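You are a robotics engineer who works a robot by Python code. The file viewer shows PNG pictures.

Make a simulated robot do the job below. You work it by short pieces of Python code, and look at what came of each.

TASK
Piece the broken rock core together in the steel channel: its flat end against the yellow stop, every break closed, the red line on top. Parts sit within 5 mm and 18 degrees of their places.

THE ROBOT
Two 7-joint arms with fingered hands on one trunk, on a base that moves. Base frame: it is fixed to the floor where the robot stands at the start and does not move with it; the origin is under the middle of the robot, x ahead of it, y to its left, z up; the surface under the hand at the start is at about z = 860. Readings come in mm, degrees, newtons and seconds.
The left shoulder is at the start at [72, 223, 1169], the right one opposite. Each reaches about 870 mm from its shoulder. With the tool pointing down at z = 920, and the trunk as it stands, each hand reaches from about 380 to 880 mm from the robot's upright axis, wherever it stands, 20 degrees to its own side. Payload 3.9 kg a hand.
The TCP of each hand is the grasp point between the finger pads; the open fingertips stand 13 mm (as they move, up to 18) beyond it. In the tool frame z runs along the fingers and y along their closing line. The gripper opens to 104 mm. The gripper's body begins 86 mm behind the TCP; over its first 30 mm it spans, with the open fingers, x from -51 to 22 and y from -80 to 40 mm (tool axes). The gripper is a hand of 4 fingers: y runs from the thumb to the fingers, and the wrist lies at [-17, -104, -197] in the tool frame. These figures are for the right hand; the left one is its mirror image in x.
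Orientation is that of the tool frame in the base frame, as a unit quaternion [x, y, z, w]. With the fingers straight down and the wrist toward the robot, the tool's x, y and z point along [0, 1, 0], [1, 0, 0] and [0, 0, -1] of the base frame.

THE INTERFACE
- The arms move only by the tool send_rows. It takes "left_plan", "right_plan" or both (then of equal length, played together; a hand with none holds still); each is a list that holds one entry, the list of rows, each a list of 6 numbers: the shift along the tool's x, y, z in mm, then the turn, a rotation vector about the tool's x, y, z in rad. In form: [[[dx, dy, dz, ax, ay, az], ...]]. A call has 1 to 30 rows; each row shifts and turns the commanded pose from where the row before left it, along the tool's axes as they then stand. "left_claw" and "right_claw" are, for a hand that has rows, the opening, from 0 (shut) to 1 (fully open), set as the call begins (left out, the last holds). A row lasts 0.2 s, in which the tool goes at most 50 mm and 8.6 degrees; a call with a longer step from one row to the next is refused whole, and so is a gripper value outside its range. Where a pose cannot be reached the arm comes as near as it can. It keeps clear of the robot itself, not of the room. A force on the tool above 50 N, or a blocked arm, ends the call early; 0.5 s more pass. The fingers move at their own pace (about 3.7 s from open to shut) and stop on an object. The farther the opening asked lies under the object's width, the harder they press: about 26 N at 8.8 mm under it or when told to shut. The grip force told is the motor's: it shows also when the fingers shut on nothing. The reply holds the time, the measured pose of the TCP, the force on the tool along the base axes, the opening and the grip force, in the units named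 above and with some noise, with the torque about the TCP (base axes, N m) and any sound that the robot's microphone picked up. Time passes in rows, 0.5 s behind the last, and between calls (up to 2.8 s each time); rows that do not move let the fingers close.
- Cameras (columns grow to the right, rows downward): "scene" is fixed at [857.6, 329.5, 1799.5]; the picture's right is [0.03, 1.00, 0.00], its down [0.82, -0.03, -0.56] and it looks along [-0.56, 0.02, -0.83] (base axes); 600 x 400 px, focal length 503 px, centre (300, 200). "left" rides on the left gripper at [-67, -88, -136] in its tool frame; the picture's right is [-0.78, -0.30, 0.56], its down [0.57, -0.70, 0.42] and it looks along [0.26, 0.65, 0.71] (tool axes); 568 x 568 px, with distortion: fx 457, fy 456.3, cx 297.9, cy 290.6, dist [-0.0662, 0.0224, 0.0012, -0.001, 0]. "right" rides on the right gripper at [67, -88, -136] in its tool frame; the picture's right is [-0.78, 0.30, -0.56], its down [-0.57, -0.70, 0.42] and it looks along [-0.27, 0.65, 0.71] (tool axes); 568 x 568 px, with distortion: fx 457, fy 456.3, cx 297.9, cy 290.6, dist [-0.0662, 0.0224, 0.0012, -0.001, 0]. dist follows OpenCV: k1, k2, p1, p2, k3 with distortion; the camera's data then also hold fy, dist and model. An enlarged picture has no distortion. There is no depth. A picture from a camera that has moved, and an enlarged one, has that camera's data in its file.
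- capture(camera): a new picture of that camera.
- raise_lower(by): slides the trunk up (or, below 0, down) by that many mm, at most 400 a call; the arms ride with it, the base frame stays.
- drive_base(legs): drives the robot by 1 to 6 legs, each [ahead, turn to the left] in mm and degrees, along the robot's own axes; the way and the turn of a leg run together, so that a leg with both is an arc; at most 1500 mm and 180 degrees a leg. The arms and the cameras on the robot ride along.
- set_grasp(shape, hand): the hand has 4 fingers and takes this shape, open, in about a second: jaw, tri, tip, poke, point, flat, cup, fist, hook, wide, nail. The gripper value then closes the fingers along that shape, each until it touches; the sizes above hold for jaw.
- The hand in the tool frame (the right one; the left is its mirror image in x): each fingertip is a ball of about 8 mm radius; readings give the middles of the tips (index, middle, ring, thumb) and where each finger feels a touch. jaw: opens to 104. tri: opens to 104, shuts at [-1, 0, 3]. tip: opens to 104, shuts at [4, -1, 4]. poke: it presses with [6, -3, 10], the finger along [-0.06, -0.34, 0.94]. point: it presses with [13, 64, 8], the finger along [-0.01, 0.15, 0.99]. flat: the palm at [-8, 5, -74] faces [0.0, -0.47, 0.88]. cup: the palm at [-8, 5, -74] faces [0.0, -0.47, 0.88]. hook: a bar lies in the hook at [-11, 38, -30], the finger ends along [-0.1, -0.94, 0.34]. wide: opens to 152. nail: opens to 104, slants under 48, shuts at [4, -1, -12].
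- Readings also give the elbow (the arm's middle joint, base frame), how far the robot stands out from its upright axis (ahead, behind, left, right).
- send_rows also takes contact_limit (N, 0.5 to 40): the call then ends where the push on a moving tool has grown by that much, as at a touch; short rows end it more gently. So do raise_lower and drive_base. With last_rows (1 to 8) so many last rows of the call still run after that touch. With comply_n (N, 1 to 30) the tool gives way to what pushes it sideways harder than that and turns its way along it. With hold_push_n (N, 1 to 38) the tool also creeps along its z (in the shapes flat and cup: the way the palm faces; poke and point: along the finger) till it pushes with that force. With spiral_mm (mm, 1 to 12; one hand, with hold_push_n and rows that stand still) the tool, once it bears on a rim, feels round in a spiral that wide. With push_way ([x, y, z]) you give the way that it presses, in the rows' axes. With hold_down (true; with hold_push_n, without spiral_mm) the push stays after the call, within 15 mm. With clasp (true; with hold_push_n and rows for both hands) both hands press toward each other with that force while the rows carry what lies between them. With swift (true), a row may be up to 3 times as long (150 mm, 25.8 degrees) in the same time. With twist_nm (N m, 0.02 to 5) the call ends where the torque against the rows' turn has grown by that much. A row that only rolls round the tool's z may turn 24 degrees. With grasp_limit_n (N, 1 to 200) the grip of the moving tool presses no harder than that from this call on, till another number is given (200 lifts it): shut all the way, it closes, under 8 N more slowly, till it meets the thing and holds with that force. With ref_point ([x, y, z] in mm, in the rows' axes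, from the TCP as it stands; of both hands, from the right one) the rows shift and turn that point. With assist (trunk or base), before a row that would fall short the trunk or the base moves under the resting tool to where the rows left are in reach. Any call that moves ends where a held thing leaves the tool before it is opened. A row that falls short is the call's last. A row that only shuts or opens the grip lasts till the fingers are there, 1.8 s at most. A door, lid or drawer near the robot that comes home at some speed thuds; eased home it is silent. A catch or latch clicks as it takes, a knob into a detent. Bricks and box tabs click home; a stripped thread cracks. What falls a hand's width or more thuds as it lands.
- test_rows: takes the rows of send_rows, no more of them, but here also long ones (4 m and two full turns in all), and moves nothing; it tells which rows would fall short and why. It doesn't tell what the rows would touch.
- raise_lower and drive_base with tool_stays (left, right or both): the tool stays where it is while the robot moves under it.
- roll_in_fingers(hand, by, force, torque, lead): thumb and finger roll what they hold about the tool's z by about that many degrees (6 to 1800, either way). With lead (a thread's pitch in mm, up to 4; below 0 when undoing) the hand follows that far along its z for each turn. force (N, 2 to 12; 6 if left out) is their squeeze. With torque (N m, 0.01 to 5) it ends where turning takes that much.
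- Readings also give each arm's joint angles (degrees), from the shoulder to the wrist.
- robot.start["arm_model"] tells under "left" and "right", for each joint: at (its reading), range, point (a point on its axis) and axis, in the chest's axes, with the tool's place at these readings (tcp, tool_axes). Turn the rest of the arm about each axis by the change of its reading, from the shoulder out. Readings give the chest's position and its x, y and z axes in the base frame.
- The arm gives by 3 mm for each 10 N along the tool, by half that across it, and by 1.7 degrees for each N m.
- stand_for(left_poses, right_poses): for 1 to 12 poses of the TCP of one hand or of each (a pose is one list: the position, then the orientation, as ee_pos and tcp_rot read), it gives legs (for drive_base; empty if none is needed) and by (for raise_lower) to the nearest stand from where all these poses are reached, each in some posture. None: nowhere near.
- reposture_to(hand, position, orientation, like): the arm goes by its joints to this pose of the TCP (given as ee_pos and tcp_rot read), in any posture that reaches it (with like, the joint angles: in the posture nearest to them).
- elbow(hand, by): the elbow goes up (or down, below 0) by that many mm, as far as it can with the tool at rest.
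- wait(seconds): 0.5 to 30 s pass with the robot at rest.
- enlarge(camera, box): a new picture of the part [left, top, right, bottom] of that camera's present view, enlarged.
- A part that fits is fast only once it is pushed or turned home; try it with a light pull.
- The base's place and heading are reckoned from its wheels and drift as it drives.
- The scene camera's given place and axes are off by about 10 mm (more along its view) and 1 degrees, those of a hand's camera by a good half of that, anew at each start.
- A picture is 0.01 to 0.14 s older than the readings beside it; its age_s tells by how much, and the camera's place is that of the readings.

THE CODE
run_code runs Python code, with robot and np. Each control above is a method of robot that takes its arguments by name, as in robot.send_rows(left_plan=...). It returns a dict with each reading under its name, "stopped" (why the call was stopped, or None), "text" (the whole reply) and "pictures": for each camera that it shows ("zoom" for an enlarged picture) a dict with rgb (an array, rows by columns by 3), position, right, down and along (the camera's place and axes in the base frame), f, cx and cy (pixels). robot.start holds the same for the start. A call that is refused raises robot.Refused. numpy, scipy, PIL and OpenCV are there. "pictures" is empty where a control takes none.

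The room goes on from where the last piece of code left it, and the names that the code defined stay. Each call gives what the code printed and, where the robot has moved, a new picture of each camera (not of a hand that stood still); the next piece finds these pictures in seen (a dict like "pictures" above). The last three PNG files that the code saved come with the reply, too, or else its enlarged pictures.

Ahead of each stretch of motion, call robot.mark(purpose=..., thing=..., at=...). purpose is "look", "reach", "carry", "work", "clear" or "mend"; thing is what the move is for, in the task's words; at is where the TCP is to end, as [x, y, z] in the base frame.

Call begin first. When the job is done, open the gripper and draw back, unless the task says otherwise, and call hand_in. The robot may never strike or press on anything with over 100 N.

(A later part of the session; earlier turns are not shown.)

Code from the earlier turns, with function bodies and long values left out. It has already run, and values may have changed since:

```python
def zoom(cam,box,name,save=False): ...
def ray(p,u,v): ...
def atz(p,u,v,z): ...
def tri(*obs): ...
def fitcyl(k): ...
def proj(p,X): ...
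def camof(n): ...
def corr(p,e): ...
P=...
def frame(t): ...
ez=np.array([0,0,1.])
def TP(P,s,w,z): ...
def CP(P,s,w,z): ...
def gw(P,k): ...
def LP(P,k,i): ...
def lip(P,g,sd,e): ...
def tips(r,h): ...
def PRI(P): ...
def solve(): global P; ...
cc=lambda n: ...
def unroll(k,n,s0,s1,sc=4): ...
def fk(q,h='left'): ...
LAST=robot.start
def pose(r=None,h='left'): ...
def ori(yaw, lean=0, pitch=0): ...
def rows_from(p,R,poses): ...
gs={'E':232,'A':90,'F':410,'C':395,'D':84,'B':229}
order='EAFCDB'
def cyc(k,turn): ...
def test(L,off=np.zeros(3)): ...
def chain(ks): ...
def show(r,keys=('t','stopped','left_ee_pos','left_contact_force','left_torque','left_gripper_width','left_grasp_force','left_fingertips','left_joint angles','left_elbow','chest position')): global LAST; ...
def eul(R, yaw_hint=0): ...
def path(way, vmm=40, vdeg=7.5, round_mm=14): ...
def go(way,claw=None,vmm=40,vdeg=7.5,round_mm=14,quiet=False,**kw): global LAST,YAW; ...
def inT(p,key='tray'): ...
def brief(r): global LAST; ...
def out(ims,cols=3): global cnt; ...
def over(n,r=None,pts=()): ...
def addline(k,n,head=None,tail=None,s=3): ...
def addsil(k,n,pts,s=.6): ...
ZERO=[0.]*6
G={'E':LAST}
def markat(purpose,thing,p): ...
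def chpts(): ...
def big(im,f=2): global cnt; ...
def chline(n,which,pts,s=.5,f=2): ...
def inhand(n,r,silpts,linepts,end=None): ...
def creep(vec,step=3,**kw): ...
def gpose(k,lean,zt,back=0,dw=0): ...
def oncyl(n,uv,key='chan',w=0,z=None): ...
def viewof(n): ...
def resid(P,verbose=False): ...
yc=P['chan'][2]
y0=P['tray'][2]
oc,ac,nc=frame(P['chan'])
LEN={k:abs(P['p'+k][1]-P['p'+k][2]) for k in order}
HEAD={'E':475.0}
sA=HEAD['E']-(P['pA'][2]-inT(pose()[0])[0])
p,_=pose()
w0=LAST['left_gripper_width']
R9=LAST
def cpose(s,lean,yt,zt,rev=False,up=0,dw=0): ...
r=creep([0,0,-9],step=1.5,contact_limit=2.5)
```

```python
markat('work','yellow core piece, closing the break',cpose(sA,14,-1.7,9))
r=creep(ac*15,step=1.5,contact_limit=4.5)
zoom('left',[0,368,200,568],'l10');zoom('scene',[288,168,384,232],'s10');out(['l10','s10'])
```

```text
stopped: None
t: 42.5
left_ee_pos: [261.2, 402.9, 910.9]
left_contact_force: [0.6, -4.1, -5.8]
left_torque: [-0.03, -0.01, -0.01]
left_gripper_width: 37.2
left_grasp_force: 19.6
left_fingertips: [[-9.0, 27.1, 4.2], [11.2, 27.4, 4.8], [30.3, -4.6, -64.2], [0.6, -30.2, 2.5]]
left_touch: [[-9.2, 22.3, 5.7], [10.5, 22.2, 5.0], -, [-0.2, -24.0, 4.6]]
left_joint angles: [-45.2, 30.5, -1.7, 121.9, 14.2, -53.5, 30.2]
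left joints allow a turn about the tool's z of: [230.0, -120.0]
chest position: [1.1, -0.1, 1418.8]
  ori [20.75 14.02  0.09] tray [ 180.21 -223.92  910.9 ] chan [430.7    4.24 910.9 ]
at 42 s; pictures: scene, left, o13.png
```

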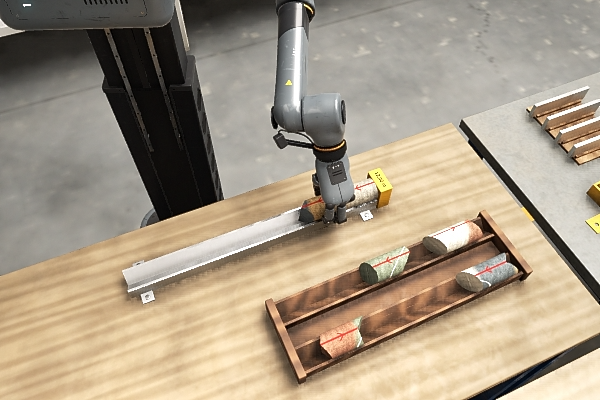

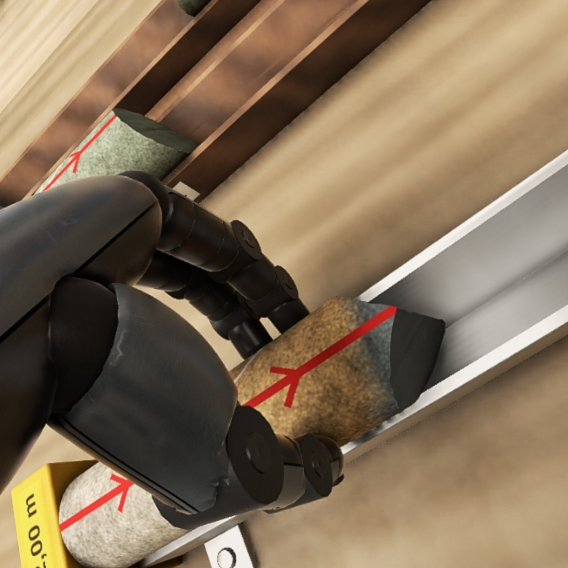

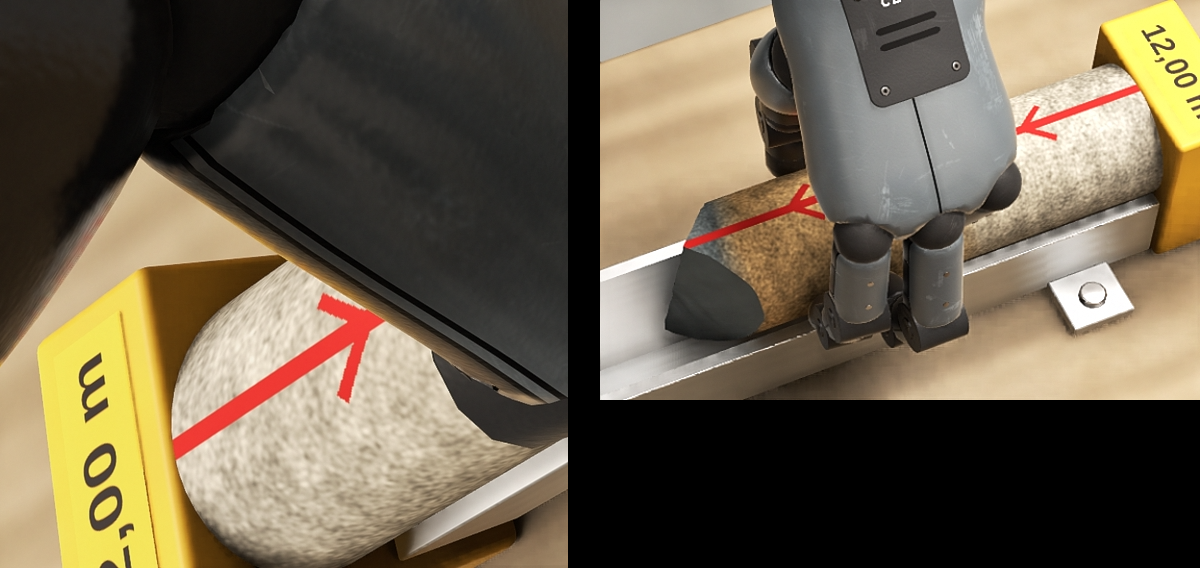

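```python
zc=P['zc'][0]
m=oncyl('s10',(84,246),z=zc);print(m,oncyl('s10',(541,88),z=zc))
if m[0]>377:
    p,R=pose();upv=-R.apply([0,0,1])
    markat('clear','yellow core piece',p+upv*50)
    r=robot.send_rows(left_plan=[[ZERO]],left_claw=0.73);brief(r)
    markat('reach','blue core piece',gpose('F',0,4))
    p,_=pose();pre=gpose('F',0,4,68)
    r=go([(p+upv*45,yc,14),(np.r_[(p+(pre-p)*.15)[:2],995],yc,11),(np.r_[(p+(pre-p)*.92)[:2],1000],y0,1),(pre,y0,0)],vmm=38)
    zoom('scene',[288,168,384,232],'s11');zoom('left',[250,280,530,560],'l11');R11=LAST
    out(['s11',over('l11',pts=[LP(P,'F',0),LP(P,'F',1)])])
```

```text
[379.82  -3.59] [551.09   1.54]
t: 43.9
left_ee_pos: [260.5, 403.5, 910.7]
left_contact_force: [0.7, 0.2, -0.5]
left_mean force: [0.25, -1.13, -0.93]
left_torque: [-0.01, -0.04, 0.02]
left_gripper_width: 76.4
left_grasp_force: 0.0
left_fingertips: [[-11.1, 44.8, 4.4], [11.4, 46.8, 4.0], [30.7, -7.2, -54.8], [-0.8, -46.3, 3.3]]
left_joint angles: [-45.2, 30.5, -1.6, 121.8, 14.2, -53.4, 30.1]
left joints allow a turn about the tool's z of: [230.0, -120.0]
chest position: [0.7, 0.4, 1418.8]
  ori [20.76 13.86  0.06] tray [ 181.02 -224.35  910.7 ] chan [431.51   3.8  910.7 ] 

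t: 46.9
left_ee_pos: [430.5, 716.1, 973.8]
left_contact_force: [0.6, 0.4, 0.5]
left_torque: [0.02, -0.01, -0.01]
left_gripper_width: 76.5
left_grasp_force: 0.1
left_fingertips: [[-11.1, 44.8, 4.4], [11.4, 46.8, 4.0], [29.7, -7.8, -53.7], [-0.8, -46.3, 3.3]]
left_joint angles: [-5.5, 54.5, 10.8, 65.5, 61.6, -42.8, -9.3]
left joints allow a turn about the tool's z of: [30.0, -110.0]
chest position: [0.4, 0.4, 1419.1]
  ori [21.6  0.   0. ] tray [408.63  49.17 973.8 ] chan [663.97 273.2  973.8 ]
at 47 s; pictures: scene, left, o14.png
```

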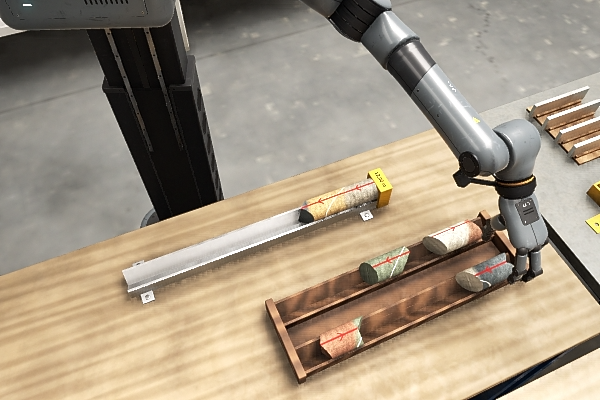

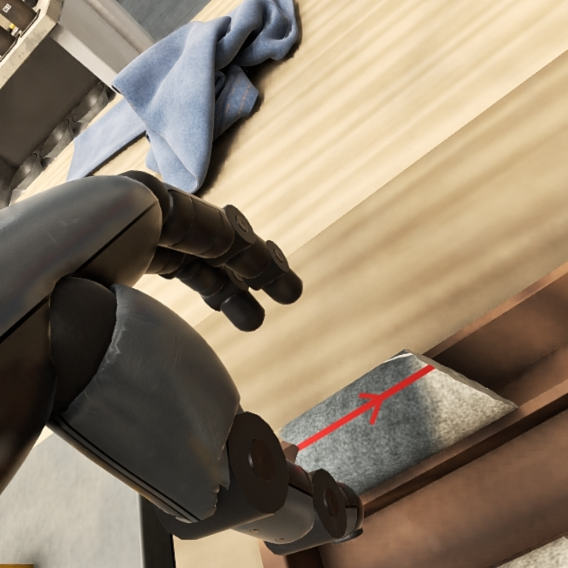

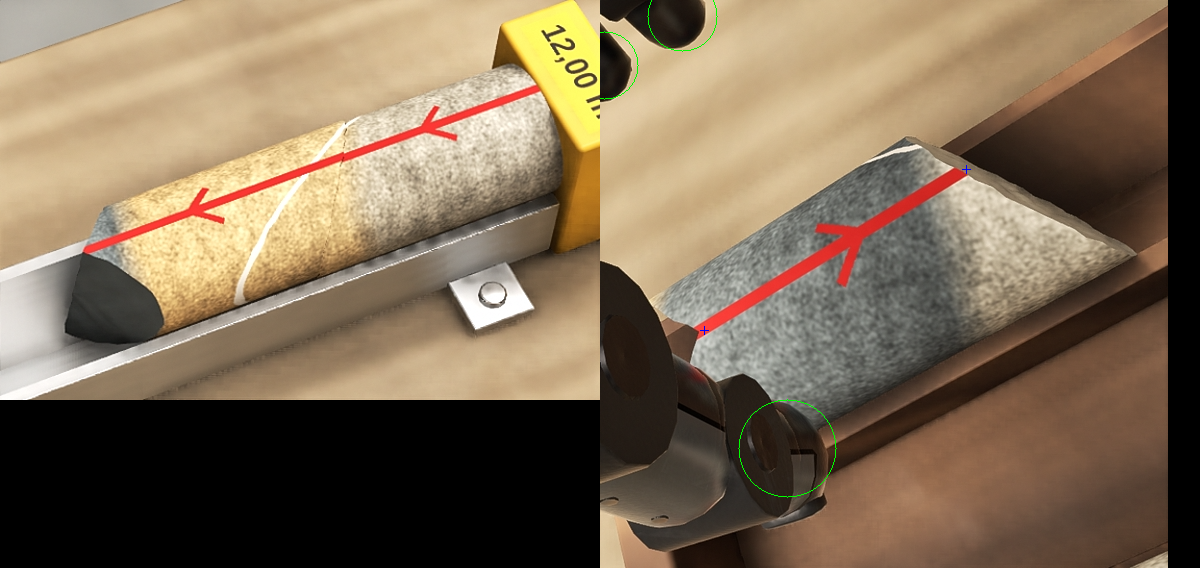

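```python
HEAD['A']=oncyl('s11',(84,250),z=zc)[0];print(oncyl('s11',(84,250),z=zc))
r=go([(gpose('F',0,4,dw=.5),y0,0)],vmm=20)
r=robot.send_rows(left_plan=[[ZERO,ZERO]],left_claw=0.3);brief(r);G['F']=r
print(r['left_touch'])
def held(r): 
    t=r.get('left_touch');return t is not None and 35<r['left_gripper_width']<44 and r['left_grasp_force']>12
sF=HEAD['A']-(P['pF'][2]-inT(pose()[0])[0]);print('target s',sF)
if held(r):
    markat('carry','blue core piece',cpose(sF,0,0,4))
    p,_=pose();pre=cpose(sF-24,0,-.5,4,up=32)
    r=go([(p+ez*45,y0,0),(np.r_[(p+(pre-p)*.08)[:2],990],y0,0),(np.r_[(p+(pre-p)*.95)[:2],985],yc,0),(pre,yc,0)],vmm=30)
    zoom('left',[200,190,460,450],'l12');zoom('scene',[250,180,346,244],'s12');R12=LAST
    out([over('l12'),over('s12')])
```

```text
[379.17   0.05]
t: 48.4
left_ee_pos: [429.5, 717.1, 904.9]
left_contact_force: [-0.5, -0.1, 0.1]
left_torque: [-0.02, 0.0, 0.01]
left_gripper_width: 76.5
left_grasp_force: 0.0
left_fingertips: [[-11.1, 44.8, 4.4], [11.4, 46.8, 4.0], [29.7, -7.8, -53.7], [-0.8, -46.3, 3.3]]
left_joint angles: [3.6, 49.9, 6.7, 49.0, 65.8, -36.4, -21.7]
left joints allow a turn about the tool's z of: [0.0, 0.0]
chest position: [0.8, 0.5, 1419.1]
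  ori [21.6  0.   0. ] tray [409.93  48.61 904.9 ] chan [665.26 272.62 904.9 ] 

t: 50.1
left_ee_pos: [430.1, 717.4, 904.7]
left_contact_force: [1.7, -0.3, 0.3]
left_mean force: [1.18, 0.23, 0.19]
left_torque: [-0.02, -0.01, 0.0]
left_gripper_width: 38.1
left_grasp_force: 23.1
left_fingertips: [[-9.0, 28.3, 4.0], [10.9, 28.1, 3.8], [30.1, -7.2, -62.5], [-0.8, -29.2, 3.6]]
left_touch: [[-9.2, 22.6, 4.0], [10.9, 22.9, 3.9], -, [0.3, -23.7, 3.5]]
left_joint angles: [3.7, 50.0, 6.7, 48.9, 65.9, -36.4, -21.8]
left joints allow a turn about the tool's z of: [0.0, 0.0]
chest position: [0.9, 1.7, 1418.6]
  ori [21.6  -0.16 -0.03] tray [409.99  49.28 904.7 ] chan [665.33 273.29 904.7 ] 

[[-9.2, 22.6, 4.0], [10.9, 22.9, 3.9], None, [0.3, -23.7, 3.5]]
target s 349.43308913266276
t: 54.6
left_ee_pos: [294.7, 301.8, 940.6]
left_contact_force: [-0.6, 0.0, -2.6]
left_torque: [0.0, -0.02, -0.01]
left_gripper_width: 38.4
left_grasp_force: 21.3
left_fingertips: [[-8.4, 26.8, 3.8], [10.7, 27.1, 3.6], [29.9, -5.4, -64.6], [-0.2, -30.3, 3.4]]
left_touch: [[-9.1, 22.4, 4.3], [10.9, 22.4, 4.7], -, [0.1, -24.4, 2.9]]
left_joint angles: [-49.3, 11.8, -14.1, 127.5, -17.9, -45.6, 35.9]
left joints allow a turn about the tool's z of: [70.0, -20.0]
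chest position: [0.8, 0.5, 1418.4]
  ori [20.94  0.03 -0.16] tray [  73.88 -230.17  940.6 ] chan [324.28  -0.11 940.6 ]
at 55 s; pictures: scene, left, o15.png
```

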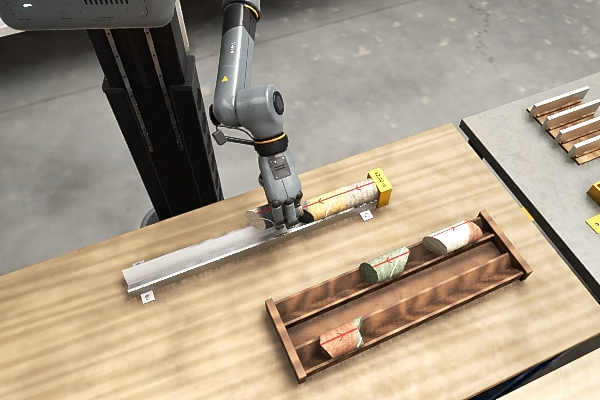

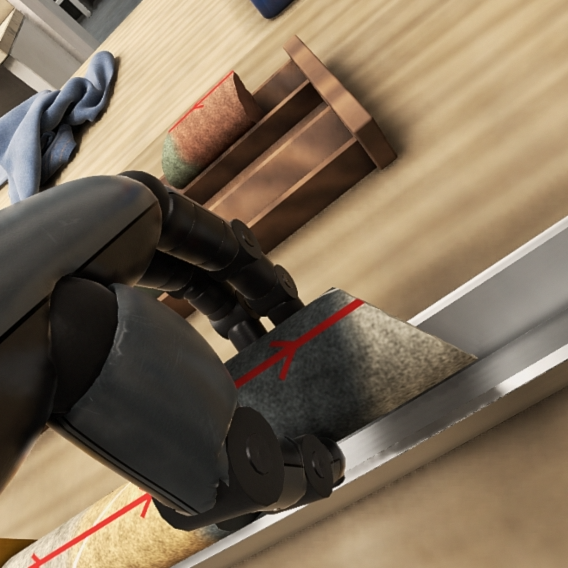

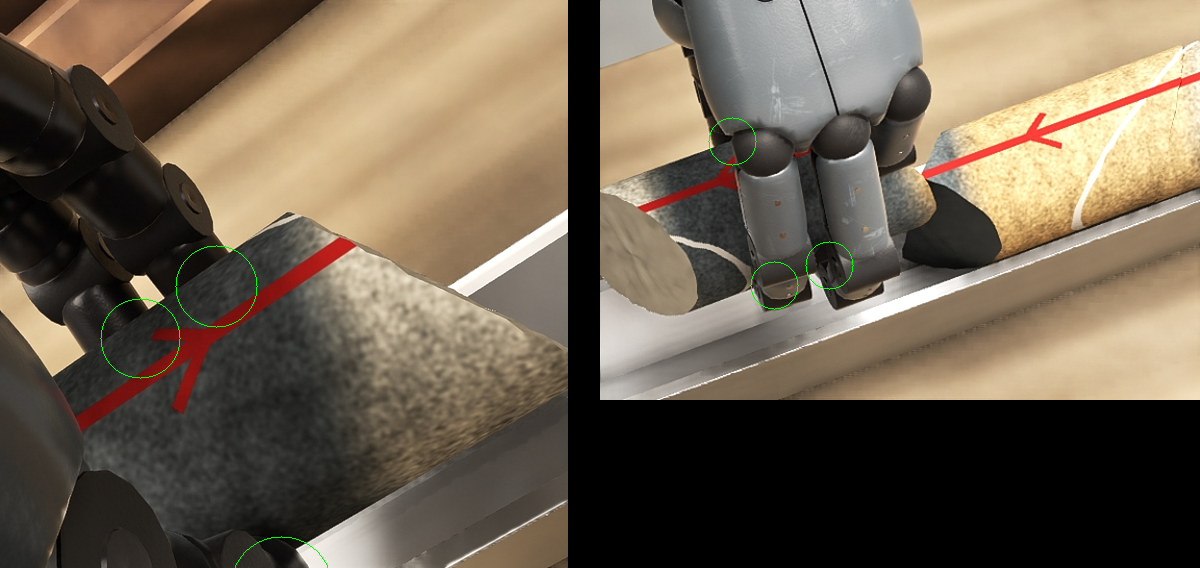

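```python
ih=inhand('l12',R12,[(285,213),(65,372),(566,393),(305,545)],[(353,243),(85,420)])
for uv in [(568,210),(568,231),(568,470),(568,500)]: print(inT(atz(cc('l12'),*uv,890.1),'chan'))
r=go([(cpose(sF-10,0,-1,4,up=5.5,dw=.3),yc,0)],vmm=15)
r=creep([0,0,-9],step=1.5,contact_limit=2.5)
if pose()[0][2]<909:
    markat('work','blue core piece, closing the break',cpose(sF,0,-1,4))
    r=creep(ac*15,step=1.5,contact_limit=4.5)
zoom('scene',[258,180,354,244],'s13');out(['s13'])
```

```text
in hand y,z,yaw,pitch,roll,end x [ -1.74   0.91   1.1   -0.37  -0.77 -41.81] rms 0.8
[254.92  26.76 890.1 ]
[257.42  22.58 890.1 ]
[282.67 -19.81 890.1 ]
[285.48 -24.53 890.1 ]
t: 55.8
left_ee_pos: [290.7, 320.4, 912.1]
left_contact_force: [-0.1, 0.2, -2.6]
left_torque: [0.01, -0.02, 0.02]
left_gripper_width: 38.4
left_grasp_force: 21.2
left_fingertips: [[-8.4, 26.8, 3.8], [10.7, 27.1, 3.6], [29.9, -5.4, -64.6], [-0.2, -30.3, 3.4]]
left_touch: [[-8.6, 21.3, 4.0], [10.8, 21.6, 4.0], -, [0.8, -25.1, 3.3]]
left_joint angles: [-48.3, 12.4, -12.1, 122.1, -16.5, -40.7, 35.7]
left joints allow a turn about the tool's z of: [70.0, -20.0]
chest position: [0.8, 0.8, 1418.4]
  ori [20.2  -0.15  0.38] tray [  92.64 -227.01  912.1 ] chan [343.1    2.72 912.1 ] 

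stopped: stopped in row 6 (left hand): the force on the tool changed by as much as was asked; the commanded pose now lies on the row's line, as far along as the tool got
t: 57.8
left_ee_pos: [291.8, 318.4, 905.5]
left_contact_force: [1.7, 0.2, -2.0]
left_torque: [-0.02, -0.03, 0.04]
left_gripper_width: 38.2
left_grasp_force: 21.1
left_fingertips: [[-8.4, 26.8, 3.8], [10.7, 27.1, 3.6], [29.9, -5.4, -64.6], [-0.2, -30.3, 3.4]]
left_touch: [[-8.4, 23.3, 3.7], [11.6, 21.5, 4.5], -, [-0.3, -25.1, 2.7]]
left_joint angles: [-47.8, 11.9, -12.0, 120.5, -16.9, -39.8, 35.8]
left joints allow a turn about the tool's z of: [70.0, -10.0]
chest position: [0.9, 0.7, 1418.3]
stopped in row 6 (left hand): the force on the tool changed by as much as was asked; the commanded pose now lies on the row's line, as far along as the tool got
  ori [20.36 -0.12  0.22] tray [  90.38 -226.73  905.5 ] chan [340.84   3.04 905.5 ] 

stopped: stopped in row 9 (left hand): the force on the tool changed by as much as was asked; the commanded pose now lies on the row's line, as far along as the tool got
t: 60.1
left_ee_pos: [288.1, 327.1, 905.9]
left_contact_force: [2.3, -1.1, -2.8]
left_torque: [0.03, 0.02, 0.02]
left_gripper_width: 38.2
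left_grasp_force: 21.1
left_fingertips: [[-8.4, 26.8, 3.8], [11.0, 27.7, 4.0], [29.9, -5.4, -64.6], [-0.2, -30.3, 3.4]]
left_touch: [[-9.0, 23.6, 4.4], [11.3, 21.8, 3.9], -, [-0.2, -24.7, 3.4]]
left_joint angles: [-48.2, 13.0, -11.2, 120.7, -15.2, -39.3, 35.5]
left joints allow a turn about the tool's z of: [70.0, -20.0]
chest position: [1.3, 0.4, 1418.4]
stopped in row 9 (left hand): the force on the tool changed by as much as was asked; the commanded pose now lies on the row's line, as far along as the tool got
  ori [20.36  0.    0.  ] tray [  99.83 -226.95  905.9 ] chan [350.28   2.65 905.9 ]
at 60 s; pictures: scene, left, o16.png
```

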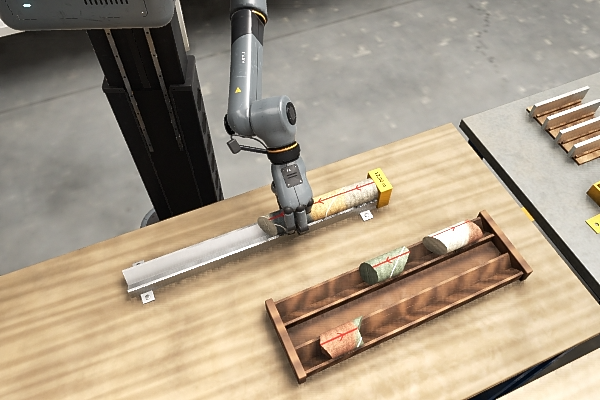

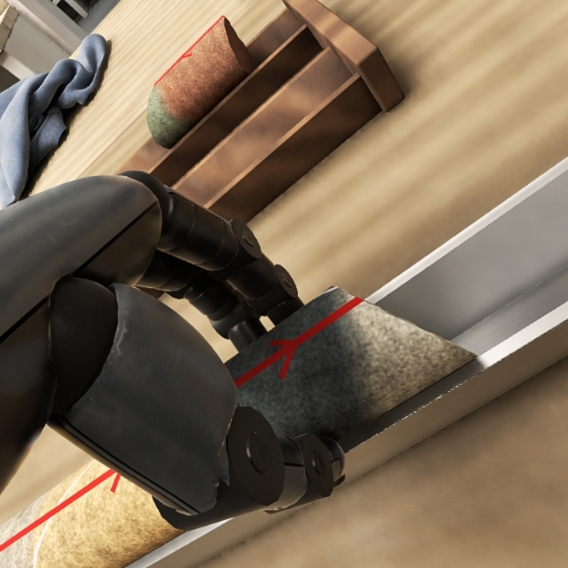

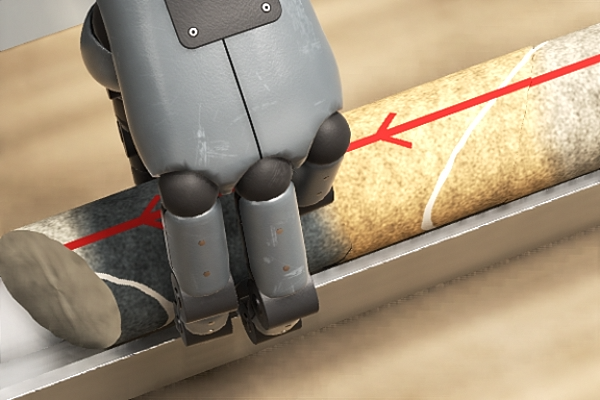

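```python
print(oncyl('s13',(68,247),z=zc))
p,R=pose();upv=-R.apply([0,0,1])
markat('clear','blue core piece',p+upv*50)
r=robot.send_rows(left_plan=[[ZERO]],left_claw=0.73);brief(r)
markat('reach','white core piece',gpose('C',-16,7))
p,_=pose();pre=gpose('C',-16,7,62)
r=go([(p+upv*48,yc,0),(np.r_[(p+(pre-p)*.15)[:2],990],yc,-2),(np.r_[(p+(pre-p)*.9)[:2],993],y0,-15),(pre,y0,-16)],vmm=38)
zoom('scene',[250,180,346,244],'s14');zoom('left',[250,280,530,560],'l14');R14=LAST
out(['s14',over('l14',pts=[LP(P,'C',0),LP(P,'C',1)])])
print(robot.test_rows(left_plan=[rows_from(*pose(),[(gpose('C',-16,7.5),ori(y0,-16))]+chain('CDB')[2:])])['text'])
```

```text
[306.48  -0.71]
t: 61.8
left_ee_pos: [287.4, 328.1, 905.3]
left_contact_force: [-0.7, 0.0, 0.0]
left_mean force: [0.46, -0.71, -0.47]
left_torque: [0.03, -0.01, -0.01]
left_gripper_width: 76.4
left_grasp_force: 0.0
left_fingertips: [[-11.2, 46.7, 3.2], [11.8, 46.5, 4.5], [29.4, -6.5, -54.2], [-0.1, -48.0, 3.2]]
left_joint angles: [-48.3, 13.1, -11.0, 120.7, -15.0, -39.2, 35.5]
left joints allow a turn about the tool's z of: [70.0, -20.0]
chest position: [0.5, 0.4, 1418.4]
  ori [20.36  0.    0.  ] tray [ 101.02 -227.23  905.3 ] chan [351.46   2.35 905.3 ] 

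t: 64.7
left_ee_pos: [327.7, 659.9, 968.7]
left_contact_force: [-0.6, -1.0, 0.1]
left_torque: [-0.02, 0.03, 0.03]
left_gripper_width: 75.8
left_grasp_force: 0.0
left_fingertips: [[-11.2, 46.7, 3.2], [11.8, 46.5, 4.5], [29.4, -6.5, -54.2], [-0.1, -48.0, 3.2]]
left_joint angles: [-42.6, 52.9, 10.4, 93.1, 41.0, -8.1, 21.6]
left joints allow a turn about the tool's z of: [300.0, -220.0]
chest position: [0.7, 0.7, 1418.4]
  ori [ 21.8  -15.79  -0.14] tray [394.41 -67.13 968.7 ] chan [647.68 157.18 968.7 ] 

every row is in reach
left fingertips at the last pose, as now bent (base frame): [[423.0, 88.0, 988.0], [415.0, 108.0, 989.0], [359.0, 107.0, 1047.0], [332.0, 65.0, 989.0]]
at 65 s; pictures: scene, left, o17.png
```

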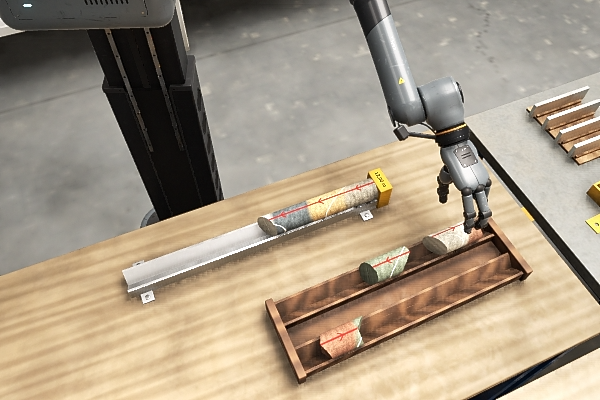

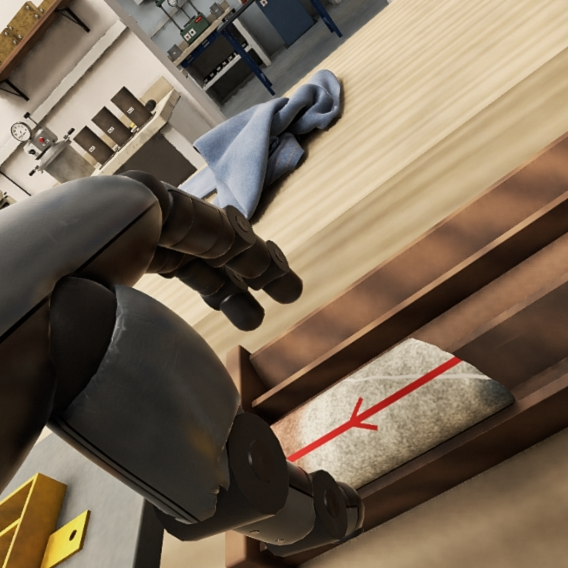

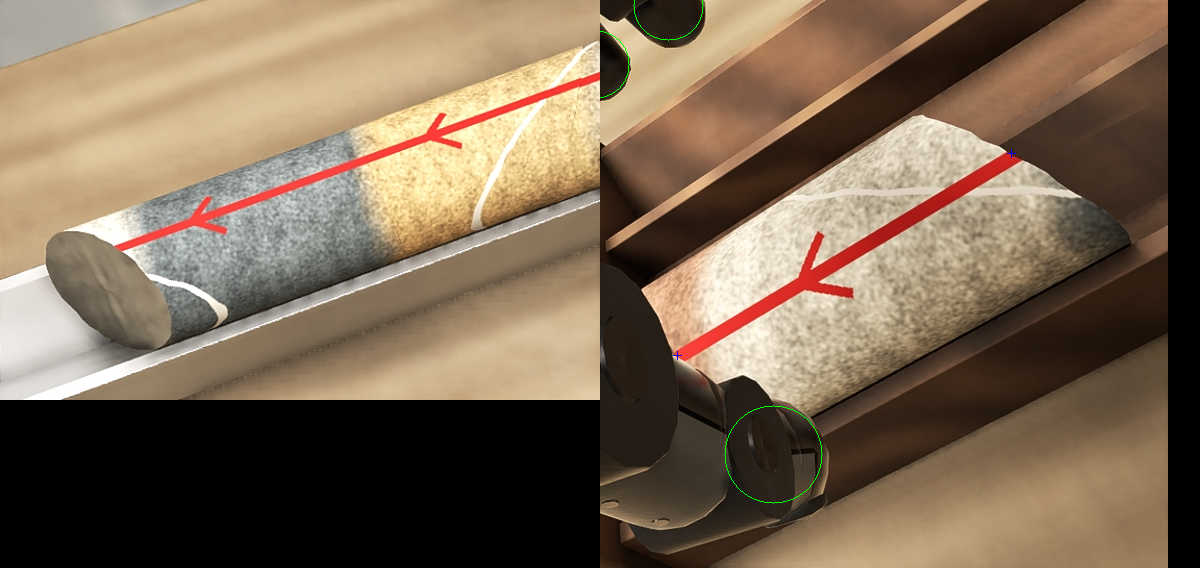

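```python
HEAD['F']=oncyl('s14',(117,248),z=zc)[0];print(oncyl('s14',(117,248),z=zc), oncyl('l14',(417,156),'tray',gw(P,'C')))
gs['C']=393
r=go([(gpose('C',-16,6.6,dw=0),y0,-16)],vmm=16)
r=robot.send_rows(left_plan=[[ZERO,ZERO]],left_claw=0.3);brief(r);G['C']=r
zoom('left',[200,190,480,470],'l15')
out([over('l15',pts=[LP(P,'C',1)])])
sC=HEAD['F']-abs(P['pC'][2]-inT(pose()[0])[0]);print('target s',sC)
p,_=pose();pre=cpose(sC-25,14,-1.5,8,rev=True,up=34)
wayC=[(p+ez*45,y0,-16),(np.r_[(p+(pre-p)*.06)[:2],995],y0-10,-14),(np.r_[(p+(pre-p)*.95)[:2],990],yc-172,13),(pre,yc-180,14)]
rows,Q=path(wayC,25,7.4);print(len(rows));print(robot.test_rows(left_plan=[rows[:30]])['text'])
```

```text
[306.04  -0.14] [340.23 -32.74]
t: 66.4
left_ee_pos: [342.4, 665.7, 908.8]
left_contact_force: [0.0, 0.2, -0.1]
left_torque: [0.0, 0.0, 0.0]
left_gripper_width: 75.8
left_grasp_force: 0.1
left_fingertips: [[-11.2, 46.7, 3.2], [11.8, 46.5, 4.5], [29.4, -6.5, -54.2], [-0.1, -48.0, 3.2]]
left_joint angles: [-31.3, 50.9, 1.1, 79.5, 41.7, -2.2, 17.8]
left joints allow a turn about the tool's z of: [80.0, -190.0]
chest position: [0.6, 0.6, 1418.4]
  ori [ 21.87 -16.29   0.33] tray [394.37 -51.32 908.8 ] chan [647.91 172.98 908.8 ] 

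t: 68.1
left_ee_pos: [345.4, 666.5, 908.5]
left_contact_force: [1.5, 1.0, 1.8]
left_mean force: [1.31, 0.49, 0.53]
left_torque: [0.05, 0.01, -0.02]
left_gripper_width: 39.4
left_grasp_force: 24.7
left_fingertips: [[-8.4, 28.8, 4.5], [10.7, 29.0, 3.6], [30.6, -7.5, -61.5], [-0.3, -27.8, 2.9]]
left_touch: [[-9.0, 24.7, 5.3], [11.0, 23.6, 5.0], -, [0.5, -23.9, 3.9]]
left_joint angles: [-31.3, 50.9, 1.2, 79.6, 41.7, -2.3, 17.9]
left joints allow a turn about the tool's z of: [80.0, -190.0]
chest position: [1.0, 0.5, 1418.4]
  ori [ 21.68 -16.26   0.2 ] tray [394.   -48.24 908.5 ] chan [647.6  176.07 908.5 ] 

target s 253.03385060824746
30
every row is in reach
left fingertips at the last pose, as now bent (base frame): [[295.0, 207.0, 934.0], [302.0, 189.0, 934.0], [326.0, 178.0, 1007.0], [349.0, 218.0, 949.0]]
at 68 s; pictures: scene, left, o18.png
```

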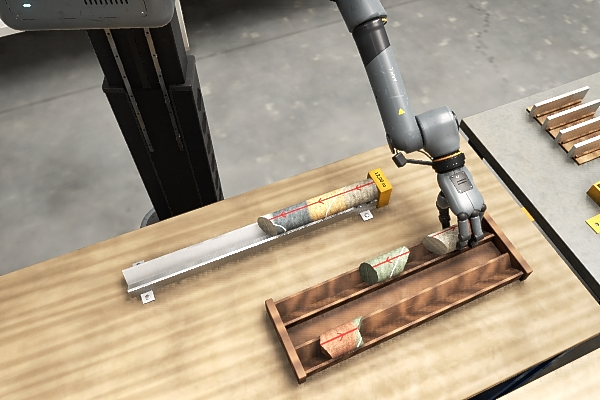

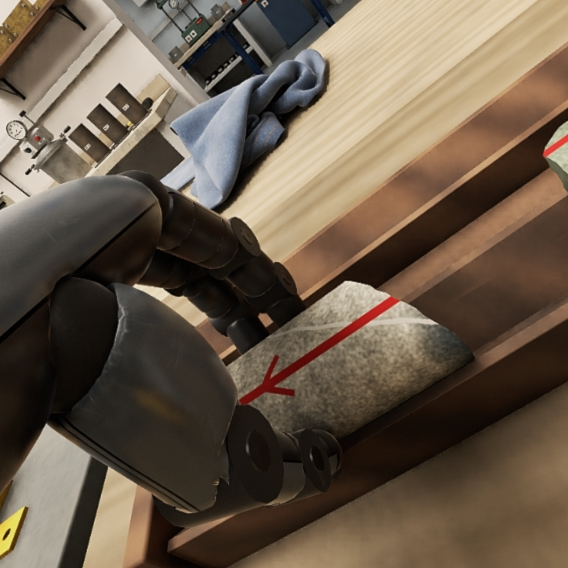

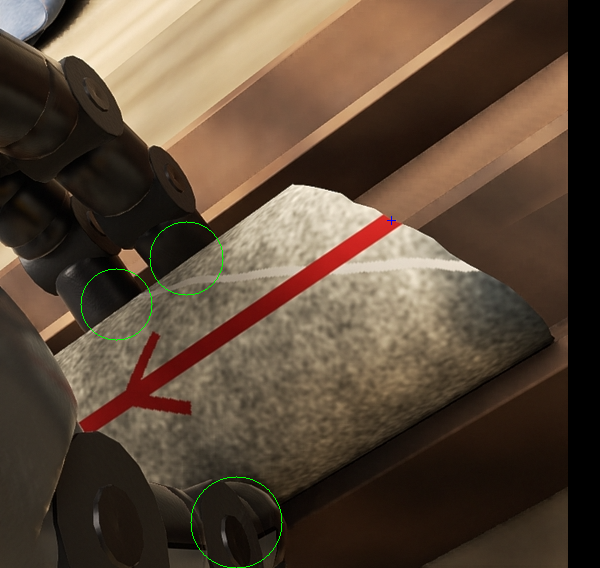

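```python
markat('carry','white core piece',cpose(sC,14,-1.5,8,rev=True))
p,_=pose();w0=LAST['left_gripper_width']
r=go([(p+ez*32,y0,-14)],vmm=14)
if r['left_gripper_width']>w0-2.5 and not r['stopped']:
    wayC=[(p+ez*60,y0-2,-10),(np.r_[(p+(pre-p)*.1)[:2],995],y0-12,-6),(np.r_[(p+(pre-p)*.95)[:2],990],yc-172,13),(pre,yc-180,14)]
    r=go(wayC,vmm=25,vdeg=7.3)
zoom('left',[200,190,480,470],'l16');zoom('scene',[205,185,301,249],'s16');zoom('left',[348,150,568,370],'l16b');R16=LAST
out([over('l16'),over('s16'),over('l16b',pts=[CP(P,HEAD['F'],0,zc+23.6)])])
```

```text
t: 69.8
left_ee_pos: [343.8, 664.3, 940.2]
left_contact_force: [-0.3, 0.1, -4.2]
left_torque: [0.02, 0.02, -0.01]
left_gripper_width: 37.4
left_grasp_force: 19.1
left_fingertips: [[-9.4, 28.4, 3.6], [11.0, 27.6, 3.5], [29.3, -4.6, -64.9], [-0.2, -29.2, 3.1]]
left_touch: [[-9.1, 23.0, 5.6], [10.8, 23.7, 4.9], -, [-1.1, -23.8, 3.4]]
left_joint angles: [-35.9, 54.6, 4.5, 86.3, 42.2, -7.5, 21.1]
left joints allow a turn about the tool's z of: [100.0, -210.0]
chest position: [0.2, 0.6, 1419.7]
  ori [ 21.62 -13.76   0.18] tray [392.55 -50.54 940.2 ] chan [646.11 173.8  940.2 ] 

t: 75.9
left_ee_pos: [326.3, 211.0, 946.1]
left_contact_force: [-0.3, -0.5, -3.7]
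left_torque: [0.0, -0.01, 0.01]
left_gripper_width: 37.6
left_grasp_force: 18.7
left_fingertips: [[-9.4, 28.4, 3.6], [11.0, 27.6, 3.5], [29.3, -4.6, -64.9], [-0.2, -29.2, 3.1]]
left_touch: [[-8.6, 22.8, 4.5], [11.3, 23.0, 4.8], -, [0.4, -22.8, 3.9]]
left_joint angles: [29.8, 65.1, -65.3, 103.3, -98.1, 73.5, 60.0]
left joints allow a turn about the tool's z of: [190.0, -90.0]
chest position: [1.1, -0.6, 1418.5]
  ori [-159.24   13.95   -0.  ] tray [ -22.17 -234.38  946.1 ] chan [228.17  -2.59 946.1 ]
at 76 s; pictures: scene, left, o19.png
```

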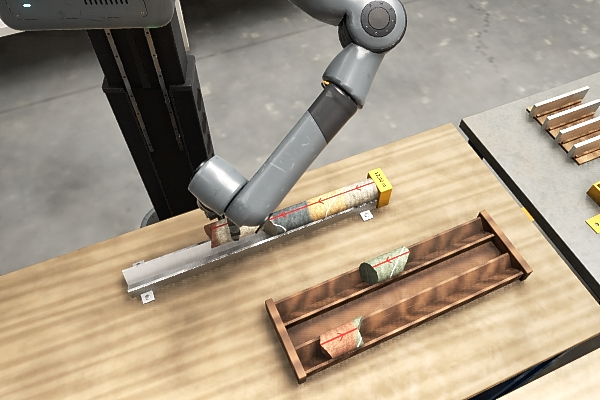

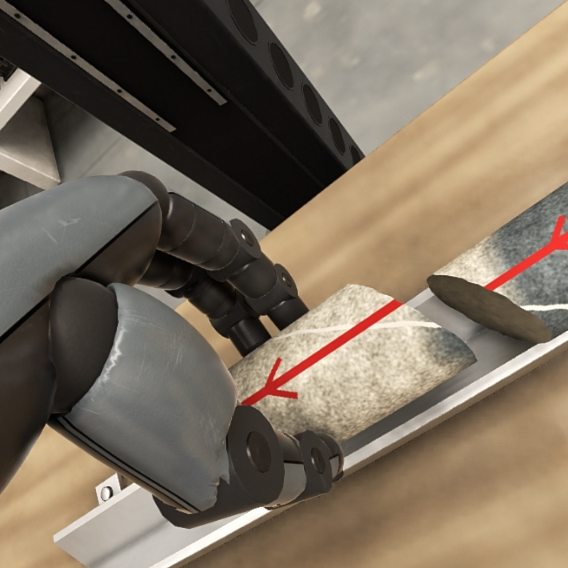

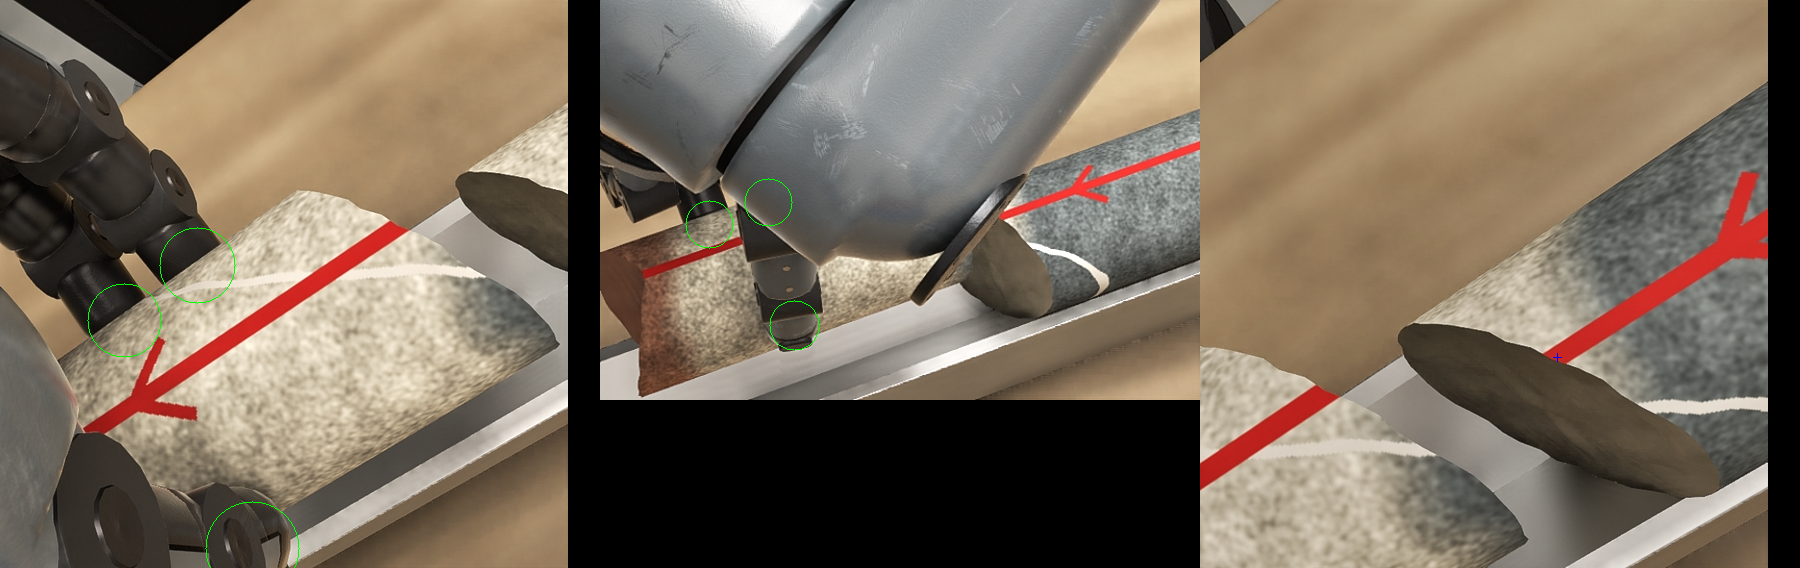

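```python
ih=inhand('l16',R16,[(296,191),(80,342),(556,345),(290,503)],[(400,227),(90,429)])
print(oncyl('l16b',(353,360),z=zc))
r=go([(cpose(sC-10,14.5,-.5,7,rev=True,up=6,dw=.3),yc-180,14.5)],vmm=15)
r=creep([0,0,-9],step=1.5,contact_limit=2.5)
if pose()[0][2]<912.5:
    markat('work','white core piece, closing the break',cpose(sC,14.5,-.5,7,rev=True))
    r=creep(ac*16.5,step=1.5,contact_limit=4.5)
zoom('left',[280,200,530,450],'l17');zoom('scene',[205,185,301,249],'s17');out(['l17','s17'])
```

```text
in hand y,z,yaw,pitch,roll,end x [  1.38   6.38  -0.22   1.5  -14.52 -51.22] rms 0.41
[305.38   0.31]
t: 77.1
left_ee_pos: [322.9, 225.5, 915.8]
left_contact_force: [-0.1, 0.3, -3.7]
left_torque: [-0.04, 0.0, 0.0]
left_gripper_width: 37.6
left_grasp_force: 19.1
left_fingertips: [[-9.4, 28.4, 3.6], [11.0, 27.6, 3.5], [29.3, -4.6, -64.9], [-0.2, -29.2, 3.1]]
left_touch: [[-8.7, 23.0, 5.2], [11.1, 23.0, 5.4], -, [-0.1, -22.6, 3.3]]
left_joint angles: [27.5, 64.2, -66.4, 99.4, -99.5, 70.2, 56.5]
left joints allow a turn about the tool's z of: [180.0, -90.0]
chest position: [1.1, -0.3, 1418.5]
  ori [-159.35   14.22    0.36] tray [  -7.44 -232.18  915.8 ] chan [242.94  -0.66 915.8 ] 

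stopped: stopped in row 5 (left hand): the force on the tool changed by as much as was asked; the commanded pose now lies on the row's line, as far along as the tool got
t: 78.6
left_ee_pos: [320.4, 224.4, 911.3]
left_contact_force: [1.3, -0.2, -3.7]
left_torque: [0.01, 0.04, -0.03]
left_gripper_width: 37.6
left_grasp_force: 19.0
left_fingertips: [[-9.4, 28.4, 3.6], [11.0, 27.6, 3.5], [29.3, -4.6, -64.9], [-0.2, -29.2, 3.1]]
left_touch: [[-9.0, 22.6, 5.6], [11.1, 23.2, 5.4], -, [-0.4, -22.7, 4.1]]
left_joint angles: [27.4, 63.8, -66.6, 98.8, -99.8, 69.9, 56.3]
left joints allow a turn about the tool's z of: [180.0, -90.0]
chest position: [1.0, -0.4, 1418.5]
stopped in row 5 (left hand): the force on the tool changed by as much as was asked; the commanded pose now lies on the row's line, as far along as the tool got
  ori [-159.32   14.19    0.11] tray [  -7.53 -234.91  911.3 ] chan [242.79  -3.38 911.3 ] 

stopped: stopped in row 11 (left hand): the force on the tool changed by as much as was asked; the commanded pose now lies on the row's line, as far along as the tool got
t: 81.2
left_ee_pos: [317.3, 235.3, 910.8]
left_contact_force: [2.1, -0.8, -2.4]
left_torque: [-0.02, 0.02, 0.01]
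left_gripper_width: 37.5
left_grasp_force: 18.5
left_fingertips: [[-9.4, 28.4, 3.6], [11.0, 27.6, 3.5], [29.3, -4.6, -64.9], [-0.2, -29.2, 3.1]]
left_touch: [[-9.1, 22.9, 5.4], [11.1, 22.9, 6.2], -, [0.9, -24.1, 3.9]]
left_joint angles: [26.4, 65.4, -66.4, 99.4, -99.3, 69.2, 55.1]
left joints allow a turn about the tool's z of: [180.0, -320.0]
chest position: [0.4, -0.4, 1419.1]
stopped in row 11 (left hand): the force on the tool changed by as much as was asked; the commanded pose now lies on the row's line, as far along as the tool got
  ori [-159.34   14.32    0.3 ] tray [   3.74 -233.76  910.8 ] chan [254.08  -2.44 910.8 ]
at 81 s; pictures: scene, left, o20.png
```

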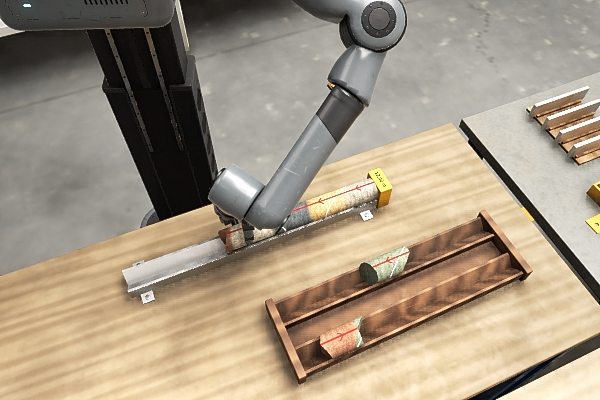

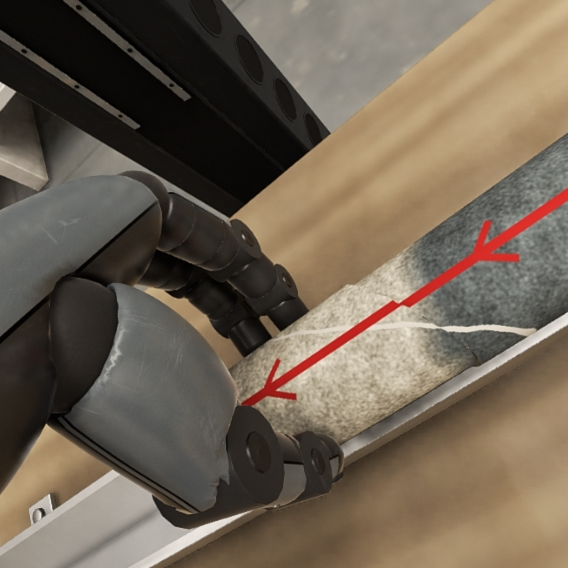

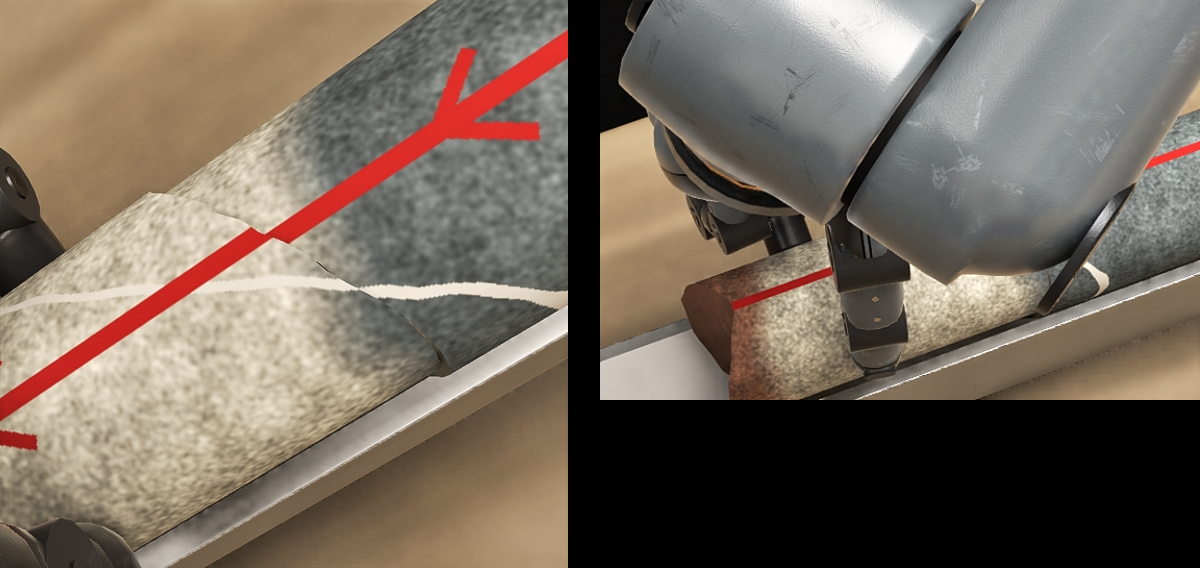

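```python
r=creep(ac*.8+nc*1.8-ez*1.2,step=1.3)
zoom('left',[280,200,530,450],'l18');out(['l18'])
p,R=pose();upv=-R.apply([0,0,1]);pre=gpose('D',0,4,66)
wayD=[(p+upv*48,yc-180,14),(np.r_[(p+(pre-p)*.05)[:2],995],yc-168,12),(np.r_[(p+(pre-p)*.95)[:2],1000],y0-10,0),(pre,y0,0)]
rows,Q=path(wayD,35,7.6);print(len(rows));print(robot.test_rows(left_plan=[rows[:30]])['text'])
L=[(q[:3],ori(*q[3:])) for q in Q[::-4][::-1]]+chain('DB')[1:]
print(len(L),robot.test_rows(left_plan=[rows_from(p,R,L)])['text'])
```

```text
stopped: None
t: 81.8
left_ee_pos: [317.7, 235.8, 910.7]
left_contact_force: [1.0, -3.4, -3.7]
left_torque: [-0.03, 0.01, 0.01]
left_gripper_width: 37.5
left_grasp_force: 18.8
left_fingertips: [[-9.4, 28.4, 3.6], [11.0, 27.6, 3.5], [29.3, -4.6, -64.9], [-0.2, -29.2, 3.1]]
left_touch: [[-9.7, 22.6, 5.0], [11.0, 23.6, 6.0], -, [0.5, -23.6, 4.5]]
left_joint angles: [26.5, 65.4, -66.4, 99.2, -99.1, 69.2, 54.8]
left joints allow a turn about the tool's z of: [180.0, -320.0]
chest position: [0.1, -0.8, 1419.1]
  ori [-159.33   14.25    0.21] tray [   4.06 -233.2   910.7 ] chan [254.41  -1.89 910.7 ] 

27
every row is in reach
left fingertips at the last pose, as now bent (base frame): [[579.0, 417.0, 969.0], [572.0, 435.0, 969.0], [534.0, 440.0, 1038.0], [523.0, 404.0, 970.0]]
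24 every row is in reach
left fingertips at the last pose, as now bent (base frame): [[407.0, 85.0, 990.0], [400.0, 104.0, 990.0], [362.0, 110.0, 1059.0], [350.0, 73.0, 991.0]]
at 82 s; pictures: scene, o21.png
```

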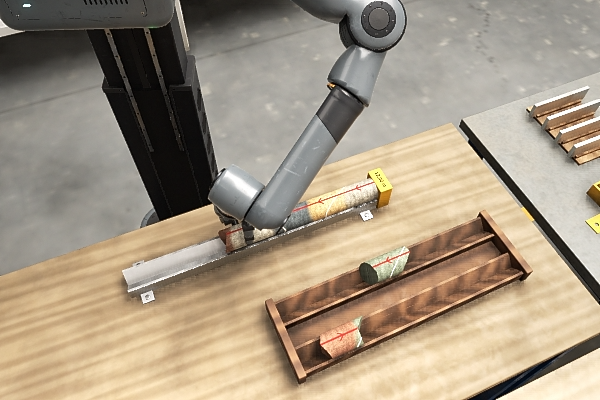

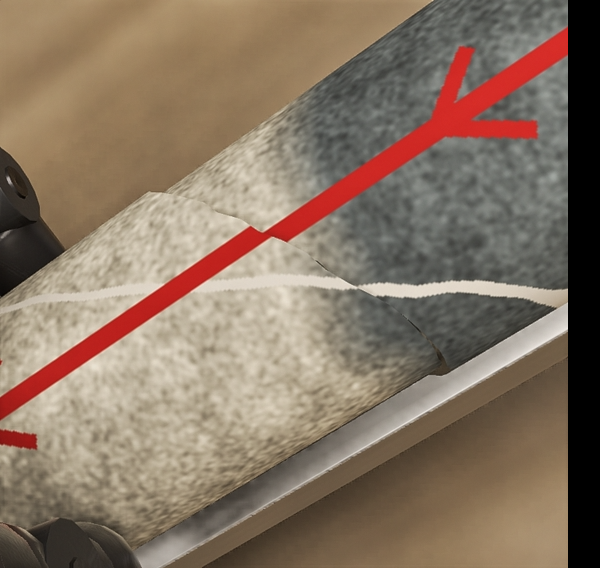

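```python
r=creep(-ac*1.5-ez*2.6,step=1.5)
zoom('left',[280,200,530,450],'l18');out(['l18'])
```

```text
stopped: None
t: 82.5
left_ee_pos: [318.5, 235.8, 910.3]
left_contact_force: [2.0, -1.1, -0.9]
left_torque: [-0.02, 0.06, -0.05]
left_gripper_width: 37.7
left_grasp_force: 18.3
left_fingertips: [[-9.4, 28.4, 3.6], [11.0, 27.6, 3.5], [29.3, -4.6, -64.9], [-0.2, -29.2, 3.1]]
left_touch: [[-8.4, 23.4, 5.1], [11.1, 23.0, 5.8], -, [-0.7, -23.8, 3.3]]
left_joint angles: [26.5, 65.2, -66.4, 98.8, -99.2, 69.2, 54.8]
left joints allow a turn about the tool's z of: [180.0, -320.0]
chest position: [0.2, -0.3, 1418.5]
  ori [-159.32   14.19    0.11] tray [   3.76 -232.46  910.3 ] chan [254.13  -1.14 910.3 ]
at 83 s; pictures: scene, o22.png
```

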